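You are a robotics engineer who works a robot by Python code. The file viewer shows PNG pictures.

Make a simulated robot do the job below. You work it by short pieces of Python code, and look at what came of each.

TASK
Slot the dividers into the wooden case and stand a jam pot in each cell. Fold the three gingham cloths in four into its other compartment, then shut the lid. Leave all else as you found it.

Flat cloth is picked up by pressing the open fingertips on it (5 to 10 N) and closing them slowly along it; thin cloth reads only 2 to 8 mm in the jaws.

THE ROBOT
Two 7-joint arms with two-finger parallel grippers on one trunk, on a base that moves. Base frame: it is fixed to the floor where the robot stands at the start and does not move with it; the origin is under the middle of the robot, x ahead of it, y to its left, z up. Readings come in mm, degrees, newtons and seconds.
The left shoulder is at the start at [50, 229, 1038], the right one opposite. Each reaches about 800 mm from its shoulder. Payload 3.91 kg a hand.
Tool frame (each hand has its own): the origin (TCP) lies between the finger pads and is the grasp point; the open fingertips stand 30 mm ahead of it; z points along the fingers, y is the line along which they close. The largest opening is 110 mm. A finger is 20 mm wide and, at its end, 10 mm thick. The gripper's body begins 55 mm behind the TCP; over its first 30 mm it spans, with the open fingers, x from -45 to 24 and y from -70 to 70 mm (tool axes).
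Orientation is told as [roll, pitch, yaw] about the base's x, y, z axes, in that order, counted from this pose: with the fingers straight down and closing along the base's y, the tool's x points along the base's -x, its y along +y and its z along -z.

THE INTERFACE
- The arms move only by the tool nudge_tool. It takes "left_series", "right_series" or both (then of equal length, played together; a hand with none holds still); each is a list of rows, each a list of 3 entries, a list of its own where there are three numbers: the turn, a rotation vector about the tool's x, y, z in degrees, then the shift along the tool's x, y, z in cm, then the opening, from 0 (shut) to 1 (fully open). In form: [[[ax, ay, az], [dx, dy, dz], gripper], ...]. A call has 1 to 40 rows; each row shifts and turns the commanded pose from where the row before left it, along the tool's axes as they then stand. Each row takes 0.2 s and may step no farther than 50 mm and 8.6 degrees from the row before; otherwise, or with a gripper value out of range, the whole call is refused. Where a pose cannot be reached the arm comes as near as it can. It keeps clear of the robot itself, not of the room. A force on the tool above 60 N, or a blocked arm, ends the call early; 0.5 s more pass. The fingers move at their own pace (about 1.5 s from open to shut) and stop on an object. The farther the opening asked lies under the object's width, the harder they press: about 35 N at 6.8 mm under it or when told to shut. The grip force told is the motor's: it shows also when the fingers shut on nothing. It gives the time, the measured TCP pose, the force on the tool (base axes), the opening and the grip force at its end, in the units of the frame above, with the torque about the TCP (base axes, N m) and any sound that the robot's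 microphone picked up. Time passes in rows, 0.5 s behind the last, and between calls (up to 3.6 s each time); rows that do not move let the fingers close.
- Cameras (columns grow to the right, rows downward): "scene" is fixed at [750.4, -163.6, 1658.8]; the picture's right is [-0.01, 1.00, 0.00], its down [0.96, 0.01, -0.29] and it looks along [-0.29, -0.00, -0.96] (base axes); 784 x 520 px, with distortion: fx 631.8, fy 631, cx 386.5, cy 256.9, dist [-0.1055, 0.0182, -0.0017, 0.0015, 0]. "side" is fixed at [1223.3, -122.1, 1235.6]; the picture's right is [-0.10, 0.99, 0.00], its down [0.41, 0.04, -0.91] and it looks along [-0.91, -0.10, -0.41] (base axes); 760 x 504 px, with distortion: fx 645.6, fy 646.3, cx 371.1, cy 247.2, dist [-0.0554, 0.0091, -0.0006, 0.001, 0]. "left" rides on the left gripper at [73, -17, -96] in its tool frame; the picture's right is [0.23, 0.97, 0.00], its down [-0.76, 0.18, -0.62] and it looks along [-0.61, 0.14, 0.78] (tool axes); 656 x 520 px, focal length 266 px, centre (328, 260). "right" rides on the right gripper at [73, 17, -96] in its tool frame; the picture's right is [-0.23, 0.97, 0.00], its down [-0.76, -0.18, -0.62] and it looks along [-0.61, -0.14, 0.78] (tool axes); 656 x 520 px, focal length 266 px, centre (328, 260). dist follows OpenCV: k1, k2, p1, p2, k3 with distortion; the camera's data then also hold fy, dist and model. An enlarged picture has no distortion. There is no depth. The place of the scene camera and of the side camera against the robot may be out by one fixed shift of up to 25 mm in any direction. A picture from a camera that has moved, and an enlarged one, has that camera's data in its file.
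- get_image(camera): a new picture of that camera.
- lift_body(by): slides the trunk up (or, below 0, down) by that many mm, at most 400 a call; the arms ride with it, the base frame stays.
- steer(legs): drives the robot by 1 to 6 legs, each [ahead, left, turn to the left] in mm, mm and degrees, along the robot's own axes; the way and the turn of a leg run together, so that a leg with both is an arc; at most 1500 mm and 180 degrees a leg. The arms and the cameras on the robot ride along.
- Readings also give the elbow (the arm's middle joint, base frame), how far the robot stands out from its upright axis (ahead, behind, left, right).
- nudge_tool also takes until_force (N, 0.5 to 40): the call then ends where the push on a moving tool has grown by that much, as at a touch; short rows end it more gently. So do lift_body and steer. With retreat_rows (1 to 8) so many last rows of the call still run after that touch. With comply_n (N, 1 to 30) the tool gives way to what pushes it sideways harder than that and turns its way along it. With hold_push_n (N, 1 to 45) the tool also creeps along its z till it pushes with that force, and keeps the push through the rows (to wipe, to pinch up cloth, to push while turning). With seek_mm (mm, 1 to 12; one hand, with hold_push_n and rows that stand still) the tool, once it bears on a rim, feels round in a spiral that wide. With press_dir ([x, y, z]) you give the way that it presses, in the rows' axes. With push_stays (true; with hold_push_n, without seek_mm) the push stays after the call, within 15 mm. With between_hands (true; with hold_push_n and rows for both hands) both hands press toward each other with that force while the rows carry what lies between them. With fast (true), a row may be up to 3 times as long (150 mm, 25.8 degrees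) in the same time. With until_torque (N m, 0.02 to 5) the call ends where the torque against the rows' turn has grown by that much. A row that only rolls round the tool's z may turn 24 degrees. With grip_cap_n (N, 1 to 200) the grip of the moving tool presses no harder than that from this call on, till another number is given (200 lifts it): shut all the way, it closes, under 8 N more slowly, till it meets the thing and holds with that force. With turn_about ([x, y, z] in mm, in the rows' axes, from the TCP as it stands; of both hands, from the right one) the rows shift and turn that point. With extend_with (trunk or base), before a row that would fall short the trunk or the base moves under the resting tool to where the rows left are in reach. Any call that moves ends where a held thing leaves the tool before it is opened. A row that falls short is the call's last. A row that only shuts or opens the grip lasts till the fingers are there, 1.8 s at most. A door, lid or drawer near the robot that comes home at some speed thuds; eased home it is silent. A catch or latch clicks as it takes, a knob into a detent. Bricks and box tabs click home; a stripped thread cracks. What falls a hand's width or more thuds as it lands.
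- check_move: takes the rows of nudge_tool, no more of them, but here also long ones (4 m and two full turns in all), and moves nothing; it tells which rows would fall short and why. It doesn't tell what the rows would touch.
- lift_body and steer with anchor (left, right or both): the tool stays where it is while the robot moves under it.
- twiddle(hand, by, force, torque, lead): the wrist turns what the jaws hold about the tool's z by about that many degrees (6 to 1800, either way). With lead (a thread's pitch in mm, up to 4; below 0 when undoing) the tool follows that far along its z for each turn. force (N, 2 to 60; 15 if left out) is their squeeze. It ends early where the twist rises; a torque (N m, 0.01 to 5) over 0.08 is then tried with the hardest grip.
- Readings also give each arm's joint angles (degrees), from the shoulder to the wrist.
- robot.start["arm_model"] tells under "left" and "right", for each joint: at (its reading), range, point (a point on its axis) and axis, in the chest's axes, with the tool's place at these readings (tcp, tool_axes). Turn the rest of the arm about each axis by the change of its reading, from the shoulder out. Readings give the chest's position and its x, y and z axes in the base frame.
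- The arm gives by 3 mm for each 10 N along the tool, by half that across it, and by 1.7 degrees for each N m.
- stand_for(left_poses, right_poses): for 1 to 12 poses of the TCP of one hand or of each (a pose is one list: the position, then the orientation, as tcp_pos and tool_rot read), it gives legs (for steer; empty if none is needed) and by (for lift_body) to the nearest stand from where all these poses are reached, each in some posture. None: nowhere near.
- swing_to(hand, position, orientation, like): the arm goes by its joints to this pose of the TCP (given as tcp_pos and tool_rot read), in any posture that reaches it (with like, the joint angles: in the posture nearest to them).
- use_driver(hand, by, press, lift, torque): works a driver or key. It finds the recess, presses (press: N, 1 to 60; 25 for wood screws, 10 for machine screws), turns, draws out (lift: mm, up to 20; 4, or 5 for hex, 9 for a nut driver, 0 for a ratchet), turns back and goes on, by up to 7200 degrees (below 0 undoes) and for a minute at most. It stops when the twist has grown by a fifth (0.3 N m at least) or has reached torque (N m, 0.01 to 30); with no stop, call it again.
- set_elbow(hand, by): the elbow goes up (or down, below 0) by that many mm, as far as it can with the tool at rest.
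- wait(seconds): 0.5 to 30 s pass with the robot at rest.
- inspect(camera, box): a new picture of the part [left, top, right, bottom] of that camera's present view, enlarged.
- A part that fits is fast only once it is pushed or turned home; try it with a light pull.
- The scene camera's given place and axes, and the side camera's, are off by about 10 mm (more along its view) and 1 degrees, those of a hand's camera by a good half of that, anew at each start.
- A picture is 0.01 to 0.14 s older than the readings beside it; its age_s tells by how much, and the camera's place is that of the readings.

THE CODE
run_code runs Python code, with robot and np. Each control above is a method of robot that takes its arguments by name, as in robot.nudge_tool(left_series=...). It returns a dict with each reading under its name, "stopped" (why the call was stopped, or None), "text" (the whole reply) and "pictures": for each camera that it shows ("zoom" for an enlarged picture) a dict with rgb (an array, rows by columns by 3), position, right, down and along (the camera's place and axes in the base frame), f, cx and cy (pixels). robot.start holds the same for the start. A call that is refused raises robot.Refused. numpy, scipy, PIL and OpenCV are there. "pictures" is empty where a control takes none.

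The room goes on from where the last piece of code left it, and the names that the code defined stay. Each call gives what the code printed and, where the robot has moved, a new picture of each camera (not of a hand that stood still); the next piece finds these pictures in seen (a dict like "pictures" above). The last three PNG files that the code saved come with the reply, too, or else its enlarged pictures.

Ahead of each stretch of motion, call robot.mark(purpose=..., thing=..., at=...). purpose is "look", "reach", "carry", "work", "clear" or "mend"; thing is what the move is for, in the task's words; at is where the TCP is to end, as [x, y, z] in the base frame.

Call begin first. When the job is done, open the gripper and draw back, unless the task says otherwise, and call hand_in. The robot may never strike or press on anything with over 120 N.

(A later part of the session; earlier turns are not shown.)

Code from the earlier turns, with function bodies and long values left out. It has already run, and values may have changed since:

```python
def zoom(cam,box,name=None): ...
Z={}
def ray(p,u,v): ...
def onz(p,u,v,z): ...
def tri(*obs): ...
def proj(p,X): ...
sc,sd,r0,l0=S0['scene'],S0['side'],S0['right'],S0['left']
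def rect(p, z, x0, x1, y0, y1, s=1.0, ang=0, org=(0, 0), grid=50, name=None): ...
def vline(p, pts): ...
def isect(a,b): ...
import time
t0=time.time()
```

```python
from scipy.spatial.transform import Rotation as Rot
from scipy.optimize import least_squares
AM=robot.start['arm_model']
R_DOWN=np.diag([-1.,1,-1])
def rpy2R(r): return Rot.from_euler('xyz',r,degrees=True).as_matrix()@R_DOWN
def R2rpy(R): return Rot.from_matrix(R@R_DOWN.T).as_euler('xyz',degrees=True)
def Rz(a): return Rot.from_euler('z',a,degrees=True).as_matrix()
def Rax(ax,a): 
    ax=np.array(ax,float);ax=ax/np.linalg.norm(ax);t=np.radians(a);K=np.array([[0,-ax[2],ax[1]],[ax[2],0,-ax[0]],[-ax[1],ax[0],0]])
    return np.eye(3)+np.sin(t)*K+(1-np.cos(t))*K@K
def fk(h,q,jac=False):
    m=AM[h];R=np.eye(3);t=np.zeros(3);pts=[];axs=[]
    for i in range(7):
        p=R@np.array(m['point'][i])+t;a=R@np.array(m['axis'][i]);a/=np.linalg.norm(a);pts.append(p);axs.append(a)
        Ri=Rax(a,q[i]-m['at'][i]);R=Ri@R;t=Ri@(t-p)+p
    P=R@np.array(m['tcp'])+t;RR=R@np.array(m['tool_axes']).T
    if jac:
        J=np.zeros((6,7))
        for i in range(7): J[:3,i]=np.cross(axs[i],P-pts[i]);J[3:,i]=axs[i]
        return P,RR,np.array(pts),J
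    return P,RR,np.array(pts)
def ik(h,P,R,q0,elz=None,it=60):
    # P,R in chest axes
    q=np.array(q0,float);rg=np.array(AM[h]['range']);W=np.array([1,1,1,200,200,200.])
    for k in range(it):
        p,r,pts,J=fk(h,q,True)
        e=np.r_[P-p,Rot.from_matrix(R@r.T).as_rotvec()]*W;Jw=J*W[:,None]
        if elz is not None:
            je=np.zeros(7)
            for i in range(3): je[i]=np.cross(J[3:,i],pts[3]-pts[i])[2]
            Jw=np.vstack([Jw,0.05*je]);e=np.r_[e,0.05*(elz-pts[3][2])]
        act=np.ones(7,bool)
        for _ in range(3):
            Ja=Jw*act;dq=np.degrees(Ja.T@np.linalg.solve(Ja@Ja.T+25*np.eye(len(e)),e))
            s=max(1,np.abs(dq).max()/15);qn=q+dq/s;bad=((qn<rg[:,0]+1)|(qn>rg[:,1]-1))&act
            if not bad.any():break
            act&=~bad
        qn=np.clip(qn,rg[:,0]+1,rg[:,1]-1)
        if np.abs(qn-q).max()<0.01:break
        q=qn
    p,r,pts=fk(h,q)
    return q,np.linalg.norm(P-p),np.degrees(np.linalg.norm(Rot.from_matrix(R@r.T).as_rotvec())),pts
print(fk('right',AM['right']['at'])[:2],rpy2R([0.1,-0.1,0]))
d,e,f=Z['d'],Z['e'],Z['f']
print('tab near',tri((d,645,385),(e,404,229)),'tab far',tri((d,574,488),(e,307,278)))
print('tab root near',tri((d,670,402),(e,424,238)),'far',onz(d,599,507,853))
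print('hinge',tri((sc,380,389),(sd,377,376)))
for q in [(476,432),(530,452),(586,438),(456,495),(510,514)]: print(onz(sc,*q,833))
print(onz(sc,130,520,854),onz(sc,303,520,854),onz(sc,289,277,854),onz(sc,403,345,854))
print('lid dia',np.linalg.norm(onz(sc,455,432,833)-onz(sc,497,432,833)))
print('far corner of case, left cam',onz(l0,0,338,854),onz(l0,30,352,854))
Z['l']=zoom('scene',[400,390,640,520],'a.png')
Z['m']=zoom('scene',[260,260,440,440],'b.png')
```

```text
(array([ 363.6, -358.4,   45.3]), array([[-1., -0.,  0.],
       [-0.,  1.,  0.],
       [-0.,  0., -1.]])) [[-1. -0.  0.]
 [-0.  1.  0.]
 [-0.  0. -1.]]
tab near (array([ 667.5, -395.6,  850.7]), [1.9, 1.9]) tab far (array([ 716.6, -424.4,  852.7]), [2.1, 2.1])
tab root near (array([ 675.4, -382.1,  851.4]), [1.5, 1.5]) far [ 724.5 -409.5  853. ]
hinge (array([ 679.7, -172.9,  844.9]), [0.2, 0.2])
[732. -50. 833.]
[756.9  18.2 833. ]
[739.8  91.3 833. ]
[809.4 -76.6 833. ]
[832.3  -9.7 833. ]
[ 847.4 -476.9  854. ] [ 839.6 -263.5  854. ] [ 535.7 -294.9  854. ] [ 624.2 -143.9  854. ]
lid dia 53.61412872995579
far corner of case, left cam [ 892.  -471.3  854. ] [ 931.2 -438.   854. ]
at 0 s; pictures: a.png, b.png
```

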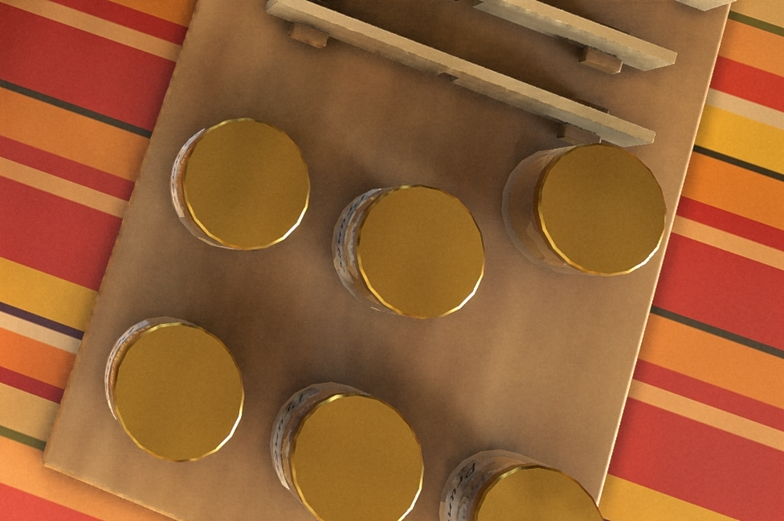

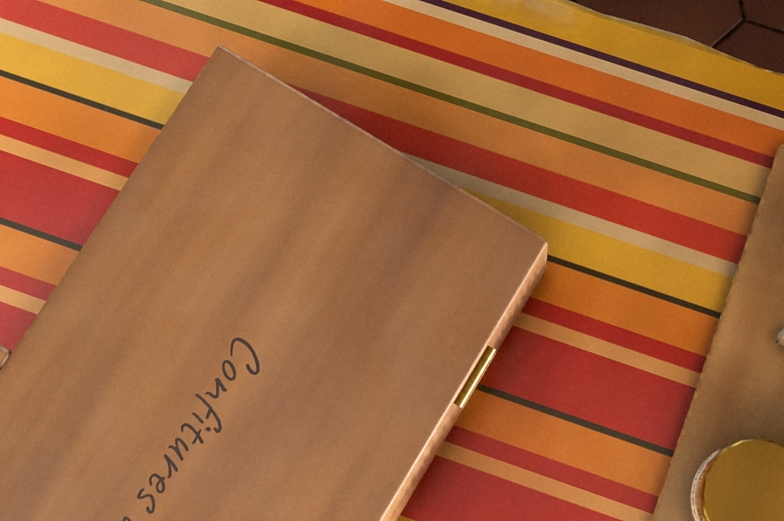

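```python
TC=np.array([298.,-730]);TH=-17.7
def T2W(u,v,z=0): return np.r_[TC+Rz(TH)[:2,:2]@[u,v],z]
def W2T(p): return Rz(-TH)[:2,:2]@(np.array(p[:2])-TC)
for h in ('right','left'):
  for v in (400,600,800,1000):
    out=[]
    for u in range(360,680,40):
        p=list(T2W(u,v,820))+[0,0,-18]
        r=robot.stand_for(**{h+'_poses':[[float(x) for x in p]]})
        if r['legs'] is None: out.append((u,None));continue
        L=np.array(r['legs']).sum(0) if len(r['legs']) else np.zeros(3)
        out.append((u,tuple(int(x) for x in W2T(L)),int(L[2]),int(r['by'])))
    print(h,v,out)
```

```text
right 400 [(360, (-291, 673), 60, 0), (400, (-291, 673), 60, 0), (440, (-291, 673), 60, 0), (480, None), (520, None), (560, None), (600, None), (640, None)]
right 600 [(360, (-362, 650), 60, 0), (400, (-291, 673), 60, 0), (440, (-291, 673), 60, 0), (480, (-291, 673), 60, 0), (520, None), (560, None), (600, None), (640, None)]
right 800 [(360, (-337, 816), 30, 0), (400, (-291, 673), 60, 0), (440, (-291, 673), 60, 0), (480, (-291, 673), 60, 0), (520, None), (560, None), (600, None), (640, None)]
right 1000 [(360, (-334, 1053), 30, 0), (400, (-288, 910), 60, 0), (440, (-288, 910), 60, 0), (480, (-288, 910), 60, 0), (520, None), (560, None), (600, None), (640, None)]
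left 400 [(360, (336, -307), -15, 0), (400, (336, -307), -15, 0), (440, (336, -307), -15, 0), (480, (336, -307), -15, 0), (520, (407, -284), -15, 0), (560, (407, -284), -15, 0), (600, (407, -284), -15, 0), (640, (573, -310), 0, 0)]
left 600 [(360, (-362, 650), -90, 0), (400, (-314, 744), -90, 0), (440, (-314, 744), -90, 0), (480, None), (520, None), (560, None), (600, None), (640, None)]
left 800 [(360, (-314, 744), -90, 0), (400, (-314, 744), -90, 0), (440, (-314, 744), -90, 0), (480, (-314, 744), -90, 0), (520, None), (560, None), (600, None), (640, None)]
left 1000 [(360, (-337, 816), -60, 0), (400, (-288, 910), -90, 0), (440, (-288, 910), -90, 0), (480, (-288, 910), -90, 0), (520, (-288, 910), -90, 0), (560, None), (600, None), (640, None)]
at 0 s; pictures: scene, side
```

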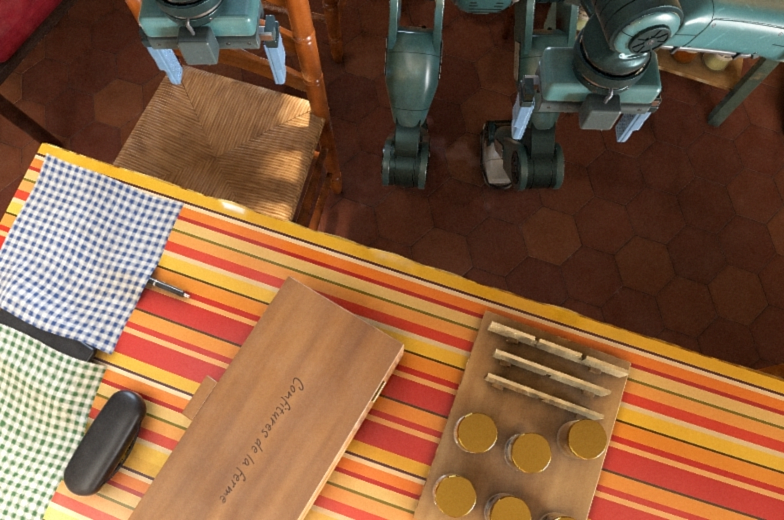

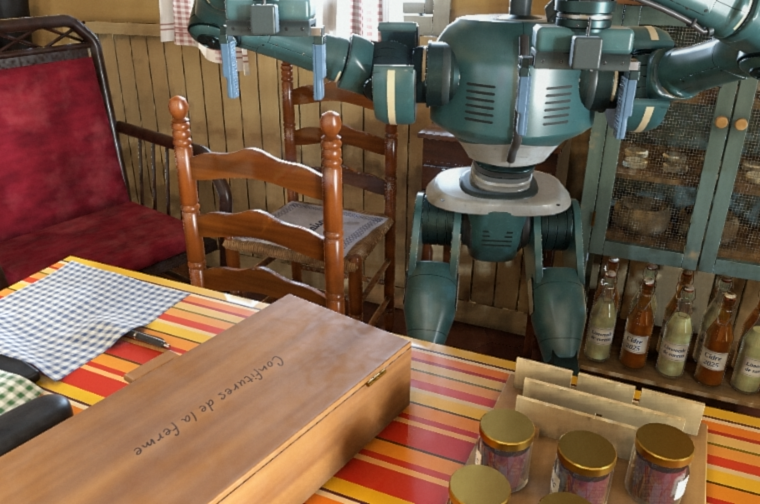

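```python
j,k=Z['j'],Z['k']
print('pelvis bottom',tri((j,475,36),(k,415,330)))
print('thigh line R',tri((j,320,127),(k,338,350)),'thigh top',tri((j,322,80),(k,338,333)))
for x in (150,100,50,0,-50):
    o,d_=ray(k,420,272);print('skirt front',o+d_*(x-o[0])/d_[0],end=' ')
    o,d_=ray(k,333,245);print('skirt R',o+d_*(x-o[0])/d_[0],end=' ')
    o,d_=ray(k,513,255);print('skirt L',o+d_*(x-o[0])/d_[0])
CO=np.array([535.7,-294.9]);CH=-29.7
def C2W(a,b,z): return np.r_[CO+Rz(CH)[:2,:2]@[a,b],z]
def W2C(p): return np.r_[Rz(-CH)[:2,:2]@(np.array(p[:2])-CO),p[2]]
def tochest(P,R,st):
    x,y,hd,z=st;Rc=Rz(hd);return Rc.T@(P-[x,y,z]),Rc.T@R
def fromchest(pts,st):
    x,y,hd,z=st;return pts@Rz(hd).T+[x,y,z]
def lidpose(th,phi=50,tip=(-12,842),hinge=(177,846),a=192.5):
    A=Rz(CH)[:,0]
    R0=Rax(A,phi)@rpy2R([0,0,CH-90])
    tipw=C2W(a,*tip);H=C2W(a,*hinge)
    Rl=Rax(A,-th);R=Rl@R0;t=H+Rl@(tipw-H)
    return t-30*R[:,2],R
for st in [(265,40,20,1138),(265,40,30,1188),(290,80,30,1188)]:
    print(st,W2T(st))
    q=AM['right']['at']
    for th in (0,25,50,75,100,120):
        P,R=lidpose(th);q,ep,er,pts=ik('right',*tochest(P,R,st),q,elz=0)
        w=fromchest(pts,st);print(th,P,R[:,2]*10,q,round(ep,1),round(er,1),'elbow',W2C(w[3]),'wrist',W2C(w[5]))
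```

```text
pelvis bottom (array([-65.7,  13.6, 629. ]), [4.4, 4.4])
thigh line R (array([  30.5, -121.6,  630.9]), [2.1, 2.1]) thigh top (array([  -7.1, -121.7,  644.3]), [3.4, 3.4])
skirt front [150.  -12.7 821.1] skirt R [ 150.  -136.9  856.9] skirt L [150.  112.1 851.5]
skirt front [100.   -7.6 801.8] skirt R [ 100.  -137.6  839.3] skirt L [100.  123.  833.6]
skirt front [ 50.   -2.5 782.5] skirt R [  50.  -138.2  821.6] skirt L [ 50.  133.9 815.7]
skirt front [  0.    2.6 763.2] skirt R [   0.  -138.9  804. ] skirt L [  0.  144.8 797.8]
skirt front [-50.    7.7 743.8] skirt R [ -50.  -139.6  786.4] skirt L [-50.  155.7 779.9]
(265, 40, 20, 1138) [-265.5  723.5]
0 [ 685.6 -420.7  861.3] [ 3.8  6.7 -6.4] [  85.8  117.3 -117.9   85.7  -25.9   58.8 -106.6] 0.0 0.0 elbow [ -59.9 -233.4 1138. ] wrist [ 192.5 -180.5  983.4]
25 [ 698.6 -397.8  949.4] [ 2.1  3.7 -9.1] [ 89.6 119.5 -92.8 103.3 -69.   73.6 -60.3] 0.0 0.0 elbow [ -68.5 -237.3 1138. ] wrist [ 192.5  -88.9 1121.7]
50 [ 728.9 -344.7 1018.2] [  0.   0. -10.] [ 94.8 100.6 -81.  107.5 -86.7 103.3 -33. ] 0.0 0.0 elbow [  16.9 -181.3 1138.1] wrist [ 192.5   52.5 1208.2]
75 [ 770.7 -271.4 1054.7] [-2.1 -3.7 -9.1] [-34.  115.4  34.   97.7 -78.  108.2 -20.1] 0.2 0.1 elbow [  76.5  -59.7 1247.4] wrist [ 192.4  217.  1226.8]
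100 [ 816.3 -191.5 1052.1] [-3.8 -6.7 -6.4] [-54.6 135.5  42.6  84.7 -76.  113.4 -16.7] 20.1 8.4 elbow [  91.4   62.6 1259.5] wrist [ 181.6  338.8 1182.7]
120 [ 849.7 -133.  1021.9] [-4.7 -8.2 -3.4] [-54.6 135.5  42.8  90.9 -79.4 113.4 -14.2] 87.8 26.5 elbow [  91.4   62.6 1259.6] wrist [ 152.2  342.7 1168.9]
(265, 40, 30, 1188) [-265.5  723.5]
0 [ 685.6 -420.7  861.3] [ 3.8  6.7 -6.4] [  85.2  123.4 -132.1   78.   -11.9   59.2 -123.8] 0.0 0.0 elbow [ -27.8 -187.4 1188. ] wrist [ 192.5 -180.5  983.4]
25 [ 698.6 -397.8  949.4] [ 2.1  3.7 -9.1] [  88.8  134.  -101.9  102.1  -68.    66.9  -69.5] 0.0 0.0 elbow [ -75.2 -208.7 1188. ] wrist [ 192.5  -88.9 1121.7]
50 [ 728.9 -344.7 1018.2] [  0.   0. -10.] [ 90.5 119.5 -86.5 112.4 -88.7  93.8 -37.3] 0.0 0.0 elbow [  -4.9 -173.4 1188. ] wrist [ 192.5   52.5 1208.2]
75 [ 770.7 -271.4 1054.7] [-2.1 -3.7 -9.1] [ 11.2 103.  -14.3 106.9 -85.9 107.6 -17.7] 0.2 0.1 elbow [  86.8  -62.9 1255.7] wrist [ 192.4  217.1 1226.8]
100 [ 816.3 -191.5 1052.1] [-3.8 -6.7 -6.4] [-52.3 128.7  29.1  86.8 -74.3 112.8 -13.2] 0.2 0.0 elbow [ 111.3  112.4 1297.3] wrist [ 192.5  374.3 1174.1]
120 [ 849.7 -133.  1021.9] [-4.7 -8.2 -3.4] [-52.3 143.7  19.8  85.  -65.8 112.8 -14.8] 68.6 10.3 elbow [  82.8  178.1 1328.2] wrist [ 160.9  418.7 1165.9]
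(290, 80, 30, 1188) [-253.9  769.2]
0 [ 685.6 -420.7  861.3] [ 3.8  6.7 -6.4] [  84.8  122.8 -136.    69.3   -7.4   66.8 -129.7] 0.0 0.0 elbow [ -24.  -139.2 1187.9] wrist [ 192.5 -180.5  983.4]
25 [ 698.6 -397.8  949.4] [ 2.1  3.7 -9.1] [  88.9  137.2 -102.    96.9  -65.7   70.3  -77.8] 0.0 0.0 elbow [ -90.2 -166.9 1188. ] wrist [ 192.5  -88.9 1121.7]
50 [ 728.9 -344.7 1018.2] [  0.   0. -10.] [ 90.4 126.1 -86.4 111.2 -88.8  93.8 -45.1] 0.0 0.0 elbow [ -33.8 -144.5 1188. ] wrist [ 192.5   52.5 1208.2]
75 [ 770.7 -271.4 1054.7] [-2.1 -3.7 -9.1] [ 60.1 102.6 -58.  110.5 -92.5 113.6 -22.6] 0.1 0.0 elbow [  68.4  -56.7 1222.8] wrist [ 192.4  217.1 1226.9]
100 [ 816.3 -191.5 1052.1] [-3.8 -6.7 -6.4] [-43.7 121.1  22.9  95.  -78.7 113.6 -12.5] 0.2 0.0 elbow [ 114.4  110.7 1295.6] wrist [ 192.5  374.3 1174.1]
120 [ 849.7 -133.  1021.9] [-4.7 -8.2 -3.4] [-58.7 143.9  17.8  81.6 -66.5 113.6 -15.7] 26.6 3.4 elbow [  91.8  238.  1303.5] wrist [ 179.8  457.9 1118.4]
at 0 s; pictures: none, as the robot has not moved
```

```python
def lid_dist(pw,th=105,hinge=(177,846),L=385,Wd=177):
    p=W2C(pw);dirv=np.array([-np.cos(np.radians(th)),np.sin(np.radians(th))])
    r=p[1:]-hinge;s=np.clip(r@dirv,0,Wd);a=np.clip(p[0],0,L)
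    return np.linalg.norm(np.r_[p[0]-a,r-s*dirv])
def arm_clear(w,P,th=105):
    c=[lid_dist(w[3]+(w[5]-w[3])*t,th)-50 for t in np.linspace(0,1,12)]+[lid_dist(w[1]+(w[3]-w[1])*t,th)-55 for t in np.linspace(0,1,8)]
    return min(c)
rg=np.array(AM['right']['range'])
def marg(q): return min((q-rg[:,0]).min(),(rg[:,1]-q).min())
for st in [(258,69,30,1188),(258,69,30,1238),(258,69,20,1238),(280,130,30,1238)]:
    print(st,W2T(st))
    q=AM['right']['at']
    for th in (0,25,50,75,100,115):
        P,R=lidpose(th,70,(-6,847));q,ep,er,pts=ik('right',*tochest(P,R,st),q,elz=0)
        w=fromchest(pts,st);print('  ',th,q,round(ep,1),round(er,1),'elbow',W2C(w[3]))
    for nm,P,yaw in [('long',[619,73,825],-109.7),('longin',C2W(108,88,830),-29.7),('short',[683,49,825],-109.7),('shortin',C2W(140,88,830),-119.7),('shortin2',C2W(140,88,830),60.3),('pot4',[809,-77,845],-29.7),('pot6',[845,60,845],-29.7),('cell',C2W(175,128,850),-29.7),('cell',C2W(40,48,850),-29.7)]:
        s=nm
        for elz in (-60,20):
            q,ep,er,pts=ik('right',*tochest(np.array(P,float),rpy2R([0,0,yaw]),st),[90,110,-100,100,-60,70,-100],elz=elz)
            w=fromchest(pts,st);s+=f'  | {q} e{ep:.0f},{er:.0f} clr {arm_clear(w,P):.0f}'
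        print('  ',s)
print(robot.check_move(right_series=[[[0,0,0],[-10,0,10],1]])['text'])
```

```text
(258, 69, 30, 1188) [-281.  749.]
   0 [ 124.8  130.7 -136.9   50.1  -28.3   89.1 -119.9] 0.4 0.1 elbow [ -63.4 -145.8 1066.6]
   25 [  87.9  131.8 -110.1   85.1  -37.7   66.7  -97.5] 0.0 0.0 elbow [ -85.3 -183.1 1188.1]
   50 [ 90.1 127.5 -89.  103.4 -73.4  79.5 -55.8] 0.0 0.0 elbow [ -63.1 -173.4 1188. ]
   75 [ 92.6 104.9 -82.1 106.5 -90.1 104.6 -29.1] 0.0 0.0 elbow [  34.   -99.9 1188. ]
   100 [-50.1 106.9  46.   93.7 -87.4 113.  -15.7] 0.1 0.0 elbow [  98.7   35.4 1244.1]
   115 [-64.1 126.7  43.7  78.4 -80.5 113.  -15.5] 4.5 0.3 elbow [ 101.2  143.  1260.9]
   long  | [  76.    48.8 -111.8  124.3 -117.3   69.6   42. ] e0,0 clr 20  | [  97.9   37.6 -138.   124.3 -112.1   51.4   51.6] e0,0 clr 70
   longin  | [ 107.8  122.3 -133.4  117.7 -112.5   70.4 -117.3] e0,0 clr 81  | [  73.2  111.5 -114.2  117.7 -104.8   52.2 -110.4] e0,0 clr 81
   short  | [  72.9   56.3 -104.7  116.9 -112.7   69.3   25.7] e0,0 clr 13  | [  98.9   46.4 -137.5  116.9 -104.9   50.9   32.9] e0,0 clr 57
   shortin  | [ 110.   119.  -133.4  111.  -109.1   70.1  -31.2] e0,0 clr 81  | [  71.   108.7 -110.6  111.   -99.2   51.8  -25.9] e0,0 clr 81
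   shortin2  | [ -56.7  142.   -43.3  112.  -104.6  -19.3 -157.4] e5,1 clr 78  | [ -58.1  144.4  -43.9  112.6 -101.6  -21.2 -158.7] e9,1 clr 75
   pot4  | [  54.7   72.7  -75.5  100.  -103.7   72.8  -92.2] e0,0 clr -0  | [ 105.    67.  -138.6  100.   -89.9   54.8  -89.8] e0,0 clr 24
   pot6  | [ 74.5  49.1 -94.7  82.7 -98.3  72.5 -85. ] e0,0 clr 41  | [  98.    41.7 -132.9   82.7  -77.2   53.9  -85.8] e0,0 clr 102
   cell  | [ 118.6  111.1 -136.7  105.2 -105.3   73.9 -119.9] e0,0 clr 48  | [  62.   102.3  -96.1  105.2  -93.3   56.2 -116.7] e0,0 clr 48
   cell  | [ 102.3  139.2 -128.3  131.6 -117.8   74.7 -120.9] e0,0 clr 125  | [  80.3  128.4 -121.4  131.6 -113.6   57.5 -111.9] e0,0 clr 125
(258, 69, 30, 1238) [-281.  749.]
   0 [ 140.9  130.8 -143.2   34.4  -37.4   95.  -124.9] 0.4 0.1 elbow [ -44.6 -110.9 1077.7]
   25 [  86.6  126.7 -120.5   80.8  -28.8   60.6 -107.8] 0.0 0.0 elbow [ -61.6 -172.7 1238. ]
   50 [ 89.1 126.9 -97.8 102.8 -74.2  70.4 -58.5] 0.0 0.0 elbow [ -60.1 -171.9 1238. ]
   75 [ 90.2 105.9 -89.4 107.4 -92.2  95.2 -28.9] 0.0 0.0 elbow [  30.6 -103.5 1238. ]
   100 [  95.6   76.8 -100.5   93.8  -96.4  114.   -14.7] 0.0 0.0 elbow [ 103.5   33.8 1243.2]
   115 [ 101.7   56.5 -121.9   77.5  -88.4  114.   -13.5] 0.1 0.0 elbow [ 109.1  139.2 1265.3]
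   long  | [  78.1   42.8 -123.7  117.7 -120.9   59.1   46. ] e0,0 clr 51  | [  94.3   29.9 -145.2  117.7 -117.5   42.6   57.8] e0,0 clr 90
   longin  | [ 110.   116.9 -145.4  111.5 -114.9   59.8 -114.5] e0,0 clr 81  | [  56.1  102.  -109.7  111.5 -107.    38.6 -103.9] e0,0 clr 81
   short  | [  75.8   50.9 -117.2  110.6 -114.9   58.7   28.6] e0,0 clr 40  | [  94.7   39.5 -143.5  110.6 -108.4   42.    37.2] e0,0 clr 74
   shortin  | [ 112.7  114.  -146.   105.  -110.2   59.5  -29.1] e0,0 clr 81  | [  49.2  100.  -101.7  105.   -98.6   38.2  -21.9] e0,0 clr 81
   shortin2  | [ -64.7  133.2  -33.2  105.  -100.6  -13.8 -163.3] e0,0 clr 81  | [ -63.8  132.4  -33.   105.  -102.2  -12.8 -162.4] e0,0 clr 81
   pot4  | [  62.7   69.3  -93.2   94.5 -103.    62.4  -91.5] e0,0 clr 14  | [ 100.6   59.7 -145.7   94.5  -87.    43.3  -89.4] e0,0 clr 36
   pot6  | [  76.6   44.9 -107.4   77.   -93.9   61.8  -85.8] e0,0 clr 80  | [  96.7   33.2 -145.8   77.   -66.    42.   -90.2] e0,0 clr 136
   cell  | [ 113.4  103.  -145.8   99.9 -102.2   58.7 -117.5] e0,0 clr 48  | [  29.8   96.5  -75.2   99.9  -92.    44.5 -115.2] e0,0 clr 48
   cell  | [ 102.7  133.9 -139.1  125.4 -122.9   64.7 -117.3] e0,0 clr 125  | [  75.9  118.2 -129.3  125.4 -120.3   45.3 -102.9] e0,0 clr 125
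(258, 69, 20, 1238) [-281.  749.]
   0 [ 159.6  132.  -141.8   40.1  -58.7   95.3 -116. ] 0.3 0.0 elbow [ -67.7 -127.3 1046.7]
   25 [  84.8  112.5 -118.1   82.3  -28.5   56.5 -104.1] 0.0 0.0 elbow [ -57.2 -199.3 1238. ]
   50 [ 88.4 110.5 -97.  101.3 -75.   69.  -53.7] 0.0 0.0 elbow [ -46.1 -192.5 1238. ]
   75 [ 86.3  88.3 -85.5 102.  -92.2  95.3 -26.8] 0.0 0.0 elbow [  40.1 -109.4 1237.8]
   100 [ 92.6  59.2 -97.7  84.4 -96.4 113.6 -16.6] 0.0 0.0 elbow [  94.5   36.8 1243.4]
   115 [  97.3   38.4 -119.    64.8  -87.6  113.6  -18.7] 0.1 0.0 elbow [  85.5  145.9 1260.6]
   long  | [  79.7   30.4 -122.9  110.1 -114.5   58.7   39. ] e0,0 clr 46  | [  96.8   14.8 -145.9  110.1 -106.3   37.3   49.7] e0,0 clr 94
   longin  | [  83.5   89.7 -128.   108.3 -107.2   48.3 -105.1] e0,0 clr 81  | [  74.7   89.7 -119.1  108.3 -107.2   48.4 -105.1] e0,0 clr 81
   short  | [  78.7   36.7 -118.6  102.3 -108.8   58.3   23.1] e0,0 clr 37  | [  97.    22.1 -145.9  102.3  -95.8   36.7   29.4] e0,0 clr 77
   shortin  | [  36.9   87.9  -78.3  101.6 -102.1   50.1  -22.4] e0,0 clr 81  | [ 101.4   86.5 -145.5  101.6 -100.1   46.8  -21.5] e0,0 clr 81
   shortin2  | [  90.    82.5 -142.4  110.3 -133.8   44.6 -160. ] e31,15 clr 58  | [  86.9   83.3 -138.9  110.6 -134.6   44.9 -160. ] e31,16 clr 59
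   pot4  | [  74.2   53.  -104.9   85.7  -98.4   62.1  -94.2] e0,0 clr 15  | [  98.6   40.9 -146.    85.7  -75.    41.1  -95.8] e0,0 clr 38
   pot6  | [  79.3   27.3 -112.5   64.   -86.6   61.3  -92.6] e0,0 clr 80  | [  92.5   17.8 -143.2   64.   -57.7   46.1  -98.6] e0,0 clr 125
   cell  | [  18.2   80.2  -46.6   95.2 -103.2   63.4 -116.5] e0,0 clr 48  | [ 104.    78.1 -145.4   95.2  -90.8   48.2 -114.3] e0,0 clr 48
   cell  | [ 106.7  112.  -145.9  123.7 -120.5   61.6 -107.6] e0,0 clr 125  | [  51.6  100.5 -102.9  123.7 -118.    45.3  -96.3] e0,0 clr 125
(280, 130, 30, 1238) [-278.6  813.8]
   0 [ 146.5  126.2 -141.1   14.8  -44.4  104.2 -131.1] 16.0 4.1 elbow [ -29.   -31.2 1085.2]
   25 [  85.9  123.8 -124.8   65.7  -21.4   70.6 -117.8] 0.0 0.0 elbow [ -59.7 -102.  1238. ]
   50 [ 89.2 130.2 -97.9  94.1 -71.   74.1 -70.5] 0.0 0.0 elbow [ -87.4 -115.5 1238. ]
   75 [ 90.1 114.  -89.3 105.1 -93.   94.6 -39.3] 0.0 0.0 elbow [ -12.5  -70.1 1238. ]
   100 [-64.9  93.1  59.9  98.2 -99.8 113.1 -21.1] 0.0 0.0 elbow [  74.5   44.6 1243.3]
   115 [-64.9 115.7  41.4  85.9 -88.5 109.  -15.7] 0.1 0.0 elbow [  96.6  152.  1286.5]
   long  | [  75.7   53.9 -126.7  126.6 -130.3   59.6   46.7] e0,0 clr 52  | [  89.9   44.2 -144.7  126.6 -130.2   49.    57.6] e0,0 clr 82
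   longin  | [ 105.5  125.7 -138.5  107.3 -111.8   59.6 -128.9] e0,0 clr 81  | [  71.1  110.8 -124.6  107.3 -101.5   38.3 -120.4] e0,0 clr 81
   short  | [  70.6   63.1 -115.3  119.  -122.1   59.1   26.8] e0,0 clr 39  | [  93.9   52.4 -145.2  119.  -119.5   44.8   37.6] e0,0 clr 72
   shortin  | [ 107.5  121.6 -138.8  100.7 -107.4   59.3  -42.5] e0,0 clr 81  | [  67.2  107.2 -120.2  100.7  -93.    37.7  -37.3] e0,0 clr 81
   shortin2  | [ -61.7  125.3  -40.5  100.6 -109.7  -17.2 -162.6] e0,0 clr 80  | [ -62.1  125.6  -40.5  100.7 -108.8  -17.6 -163.1] e0,0 clr 80
   pot4  | [  36.7   78.4  -67.4   99.6 -105.8   62.5  -97.3] e0,0 clr 15  | [ 102.5   72.9 -145.9   99.6  -94.1   46.1  -93.8] e0,0 clr 34
   pot6  | [  72.6   56.7 -103.3   88.   -99.6   62.2  -85.5] e0,0 clr 80  | [  99.1   45.  -146.    88.   -77.9   41.3  -86.1] e0,0 clr 139
   cell  | [ 113.2  114.5 -139.7   96.9 -104.1   63.5 -130.4] e0,0 clr 48  | [  59.1  102.5 -106.1   96.9  -88.    43.3 -127.7] e0,0 clr 48
   cell  | [ 101.1  143.6 -133.   119.7 -118.1   64.4 -134.3] e0,0 clr 125  | [  79.8  129.4 -131.2  119.7 -112.8   44.9 -123. ] e0,0 clr 125
every row is in reach
at 0 s; pictures: scene, side
```

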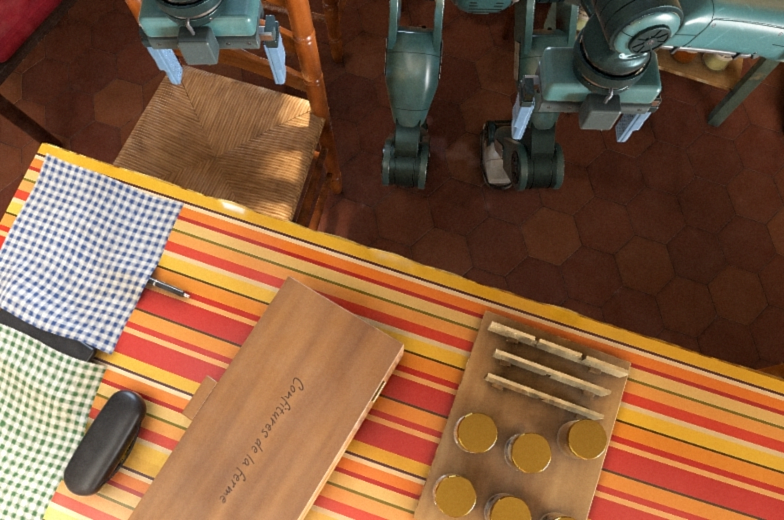

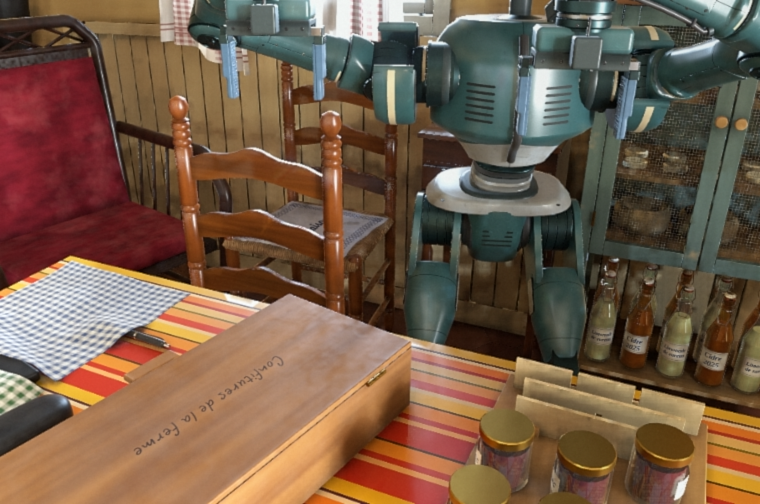

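```python
def brief(r,hs=('right',)):
    s=f"t={r['t']} stopped={r['stopped']} base={r['robot x, y, heading']} chest={r['chest position']} out={r['stands out']}"
    for h in hs:
        s+=f"\n {h}: P={r[h+'_tcp_pos']} rot={r[h+'_tool_rot']} F={r[h+'_force']} M={r[h+'_moment']} w={r[h+'_grip_width']} g={r[h+'_grasp_force']}\n   q={r[h+'_joint angles']} elbow={r[h+'_elbow']} C={W2C(np.array(r[h+'_tcp_pos']))}"
    ex=[l for l in r['text'].split('\n') if not any(l.startswith(k) for k in ('t:','left_','right_','trunk travel','robot x','stands out','chest '))]
    if ex: s+='\n  '+' | '.join(ex)
    print(s)
robot.mark(purpose='reach',thing='the lid of the wooden case',at=[685,-420,865])
last=robot.lift_body(by=180);brief(last,('right','left'))
```

```text
t=2.8 stopped=None base=[-1.7, 2.7, -0.3] chest=[0.3, -0.1, 1217.6] out=[460.0, 300.0, 370.0, 570.0]
 right: P=[363.7, -358.5, 1262.4] rot=[0.1, 0.0, 0.0] F=[0.2, -0.2, -0.4] M=[0.03, 0.02, -0.01] w=109.9 g=0.1
   q=[139.9, 67.9, -106.2, 102.6, -64.4, 115.1, -142.1] elbow=[141.1, -509.1, 1317.2] C=[-117.9 -140.5 1262.4]
 left: P=[415.1, 37.0, 1233.4] rot=[0.3, 0.0, 0.4] F=[0.1, 0.1, -0.1] M=[0.0, 0.01, -0.01] w=109.9 g=0.1
   q=[107.9, 17.7, -74.8, 89.5, -72.1, 110.3, -102.3] elbow=[335.1, 305.1, 1315.0] C=[-269.2  228.5 1233.4]
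at 3 s; pictures: scene, right, left, side
```

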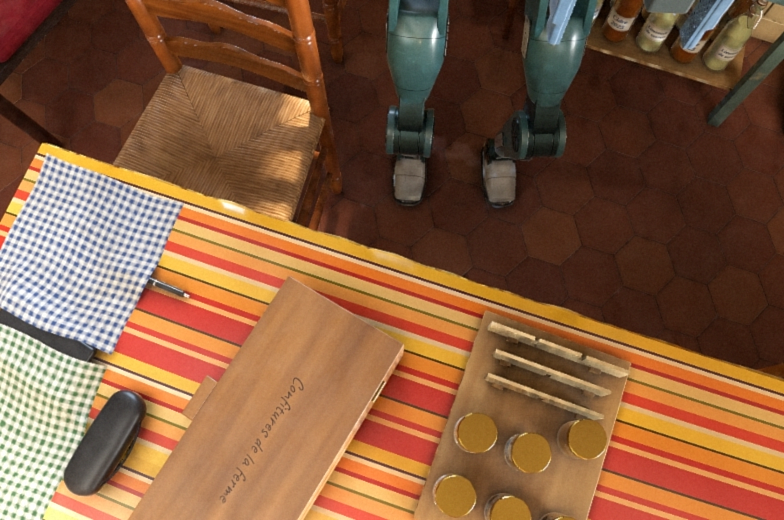

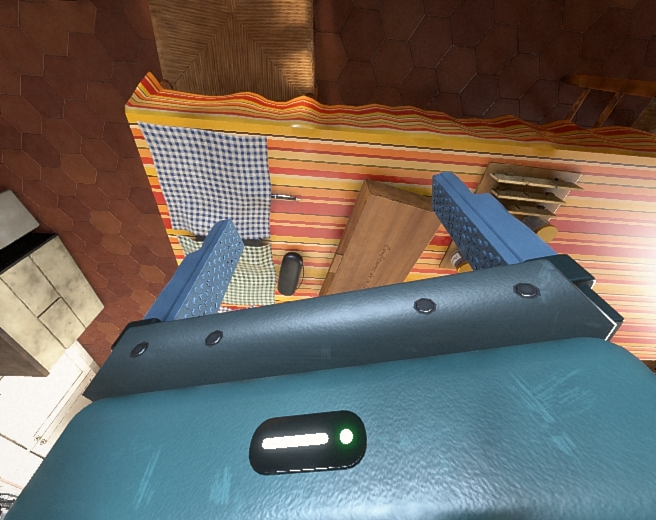

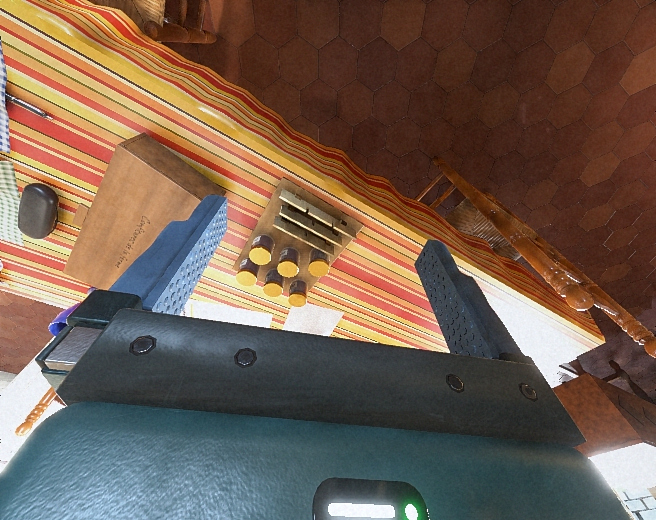

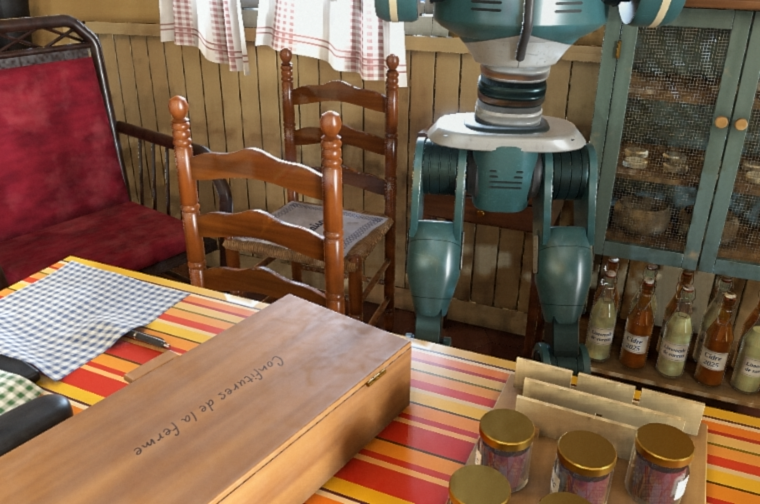

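```python
S1=dict(seen)
Z['l1a']=zoom('left',[0,130,220,350],'a.png')
Z['l1b']=zoom('left',[170,160,400,350],'b.png')
Z['r1a']=zoom('right',[110,100,340,320],'c.png')
```

```text
at 3 s; pictures: a.png, b.png, c.png
```

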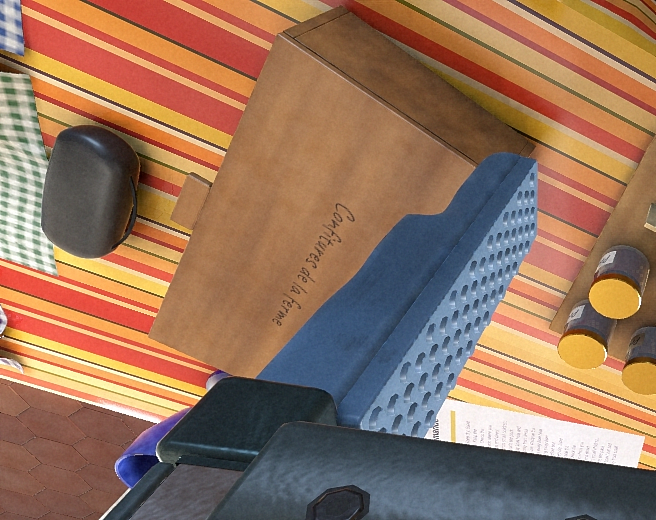

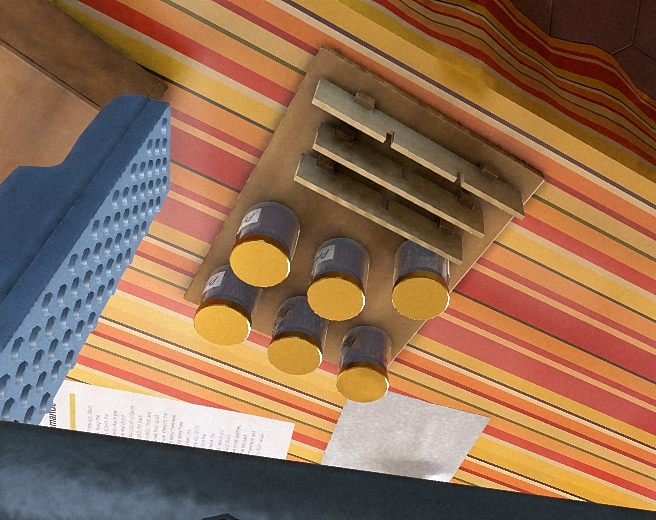

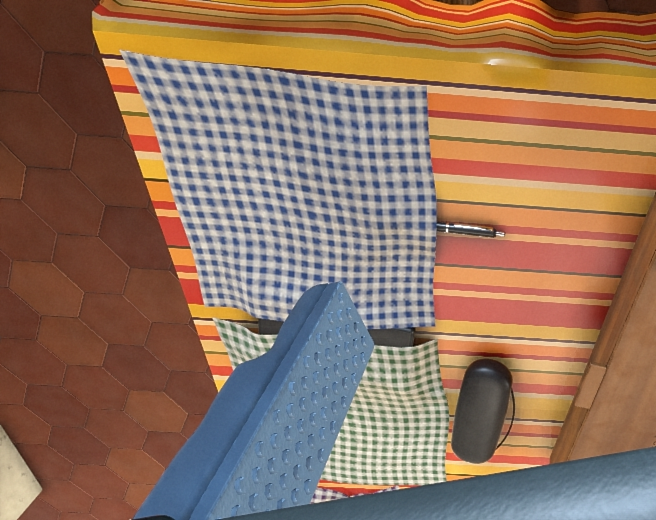

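```python
Z['s1a']=zoom('scene',[0,0,360,240],'a.png')
Z['s1b']=zoom('side',[0,0,460,340],'b.png')
sc1,sd1=S1['scene'],S1['side']
for z in (0,200,400,450): print(z,W2T(onz(sc1,62,147,z)),W2T(onz(sc1,0,97,z)),W2T(onz(sc1,75,0,z)))
print('rear chair foot',W2T(onz(sc1,337,62,0)),'cabinet foot',W2T(onz(sc1,713,124,0)))
for q in [(217,237),(50,300),(393,215),(350,255),(225,238)]: print(q,W2T(onz(sd1,*q,450)))
print('wall foot',W2T(onz(sd1,480,325,0)),W2T(onz(sd1,400,306,0)))
r1,l1=S1['right'],S1['left']
print('hearth',[W2T(onz(r1,*q,0)) for q in [(103,307),(55,235),(8,190),(48,375)]])
print('table far edge',[W2T(onz(l1,*q,770)) for q in [(0,290),(55,307),(605,343),(520,375)]])
```

```text
0 [-238.4 -513.5] [-333.  -796.2] [-733.9 -733.9]
200 [-178.4 -370. ] [-261.6 -618.6] [-614.2 -563.7]
400 [-118.5 -226.4] [-190.3 -441. ] [-494.5 -393.6]
450 [-103.5 -190.5] [-172.4 -396.5] [-464.6 -351.1]
rear chair foot [-762.8  178.7] cabinet foot [-928.2 1324.6]
(217, 237) [-776.4 -303.5]
(50, 300) [-271.7 -454. ]
(393, 215) [-1164.6   123.6]
(350, 255) [-822.9  127.6]
(225, 238) [-779.9 -276.2]
wall foot [-1334.6   406.9] [-1348.7    85.5]
hearth [array([ 1540.5, -1206.4]), array([  889.3, -1206.7]), array([  607.4, -1297.7]), array([ 2623.7, -2195.6])]
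table far edge [array([789. , 193.4]), array([794.6, 329.1]), array([   8.8, 2019.6]), array([ 308. , 1958.9])]
at 3 s; pictures: a.png, b.png
```

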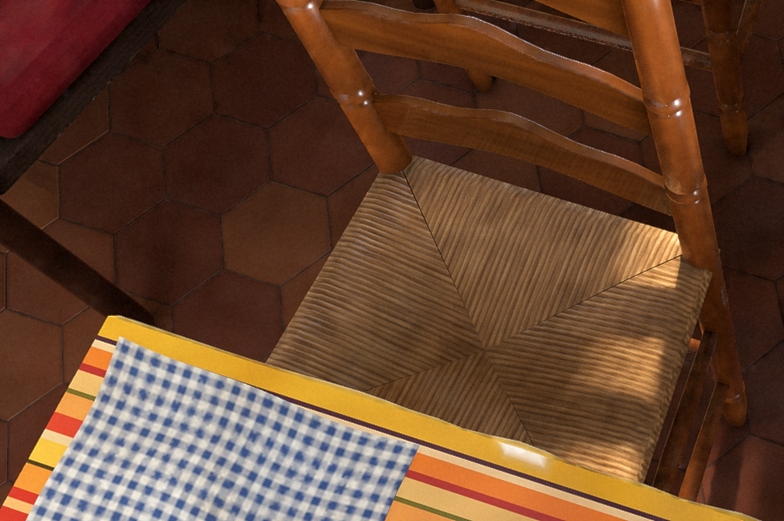

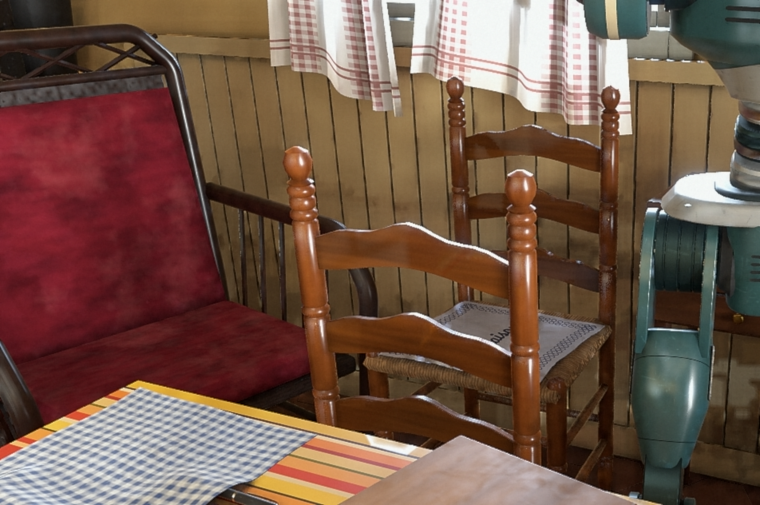

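```python
robot.mark(purpose='reach',thing='the lid of the wooden case',at=[685,-420,865])
last=robot.steer(legs=[[256,0,20]]);brief(last,('right','left'));print(W2T(last['robot x, y, heading']))
```

```text
t=8.8 stopped=stopped in leg 1: the robot was blocked (the scanner: something stands in the base's way); the commanded pose is now the measured one base=[208.7, 30.3, 16.9] chest=[208.7, 30.5, 1217.6] out=[460.0, 300.0, 370.0, 570.0]
 right: P=[660.4, -207.1, 1263.1] rot=[0.1, -0.1, 16.8] F=[-0.2, 0.1, 0.2] M=[-0.02, -0.03, 0.0] w=109.9 g=0.1
   q=[139.9, 67.8, -106.1, 102.6, -64.3, 115.2, -142.1] elbow=[491.1, -415.9, 1317.2] C=[  64.8  138.  1263.1]
 left: P=[595.4, 185.9, 1234.3] rot=[0.3, 0.0, 17.2] F=[-0.1, 0.2, -0.3] M=[-0.03, 0.0, -0.01] w=109.9 g=0.0
   q=[108.0, 17.7, -74.8, 89.5, -72.1, 110.3, -102.3] elbow=[441.0, 419.1, 1315.0] C=[-186.4  447.2 1234.3]
  stops so far: 1 | stopped in leg 1: the robot was blocked (the scanner: something stands in the base's way); the commanded pose is now the measured one
[-316.2  697.2]
at 9 s; pictures: scene, right, left, side
```

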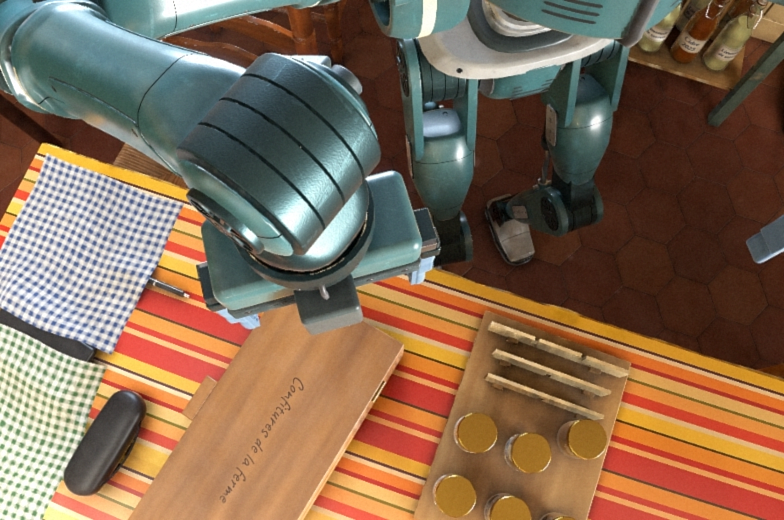

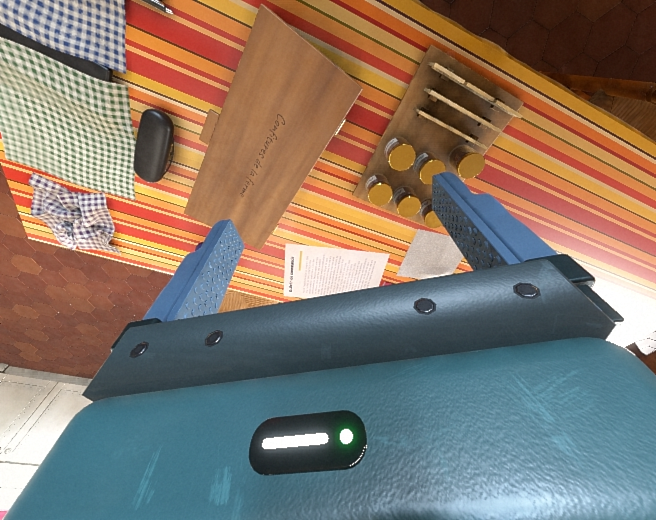

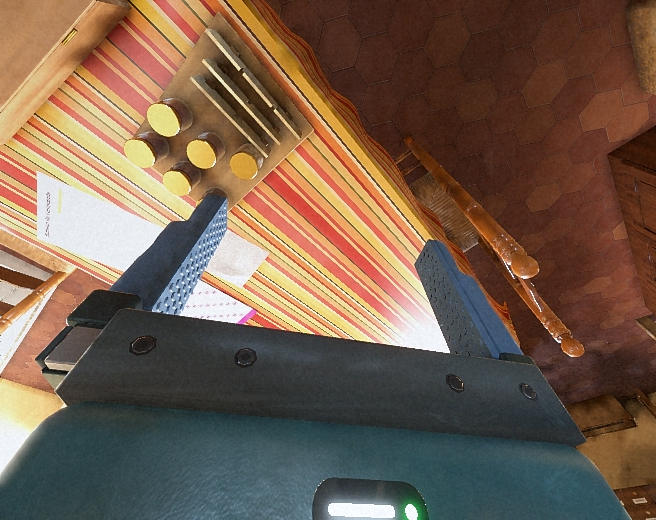

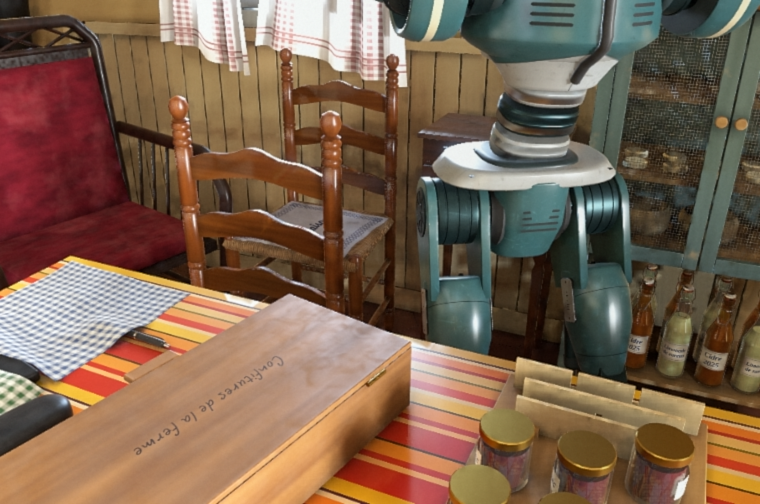

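```python
S2=dict(seen)
Z['r2a']=zoom('right',[0,140,150,270],'a.png')
rect(S2['right'],770,-100,1000,-150,1400,0.75,ang=TH,org=TC,grid=100,name='b.png');
rect(S2['left'],770,-100,1000,500,2200,0.7,ang=TH,org=TC,grid=100,name='c.png');
```

```text
at 9 s; pictures: a.png, b.png, c.png
```

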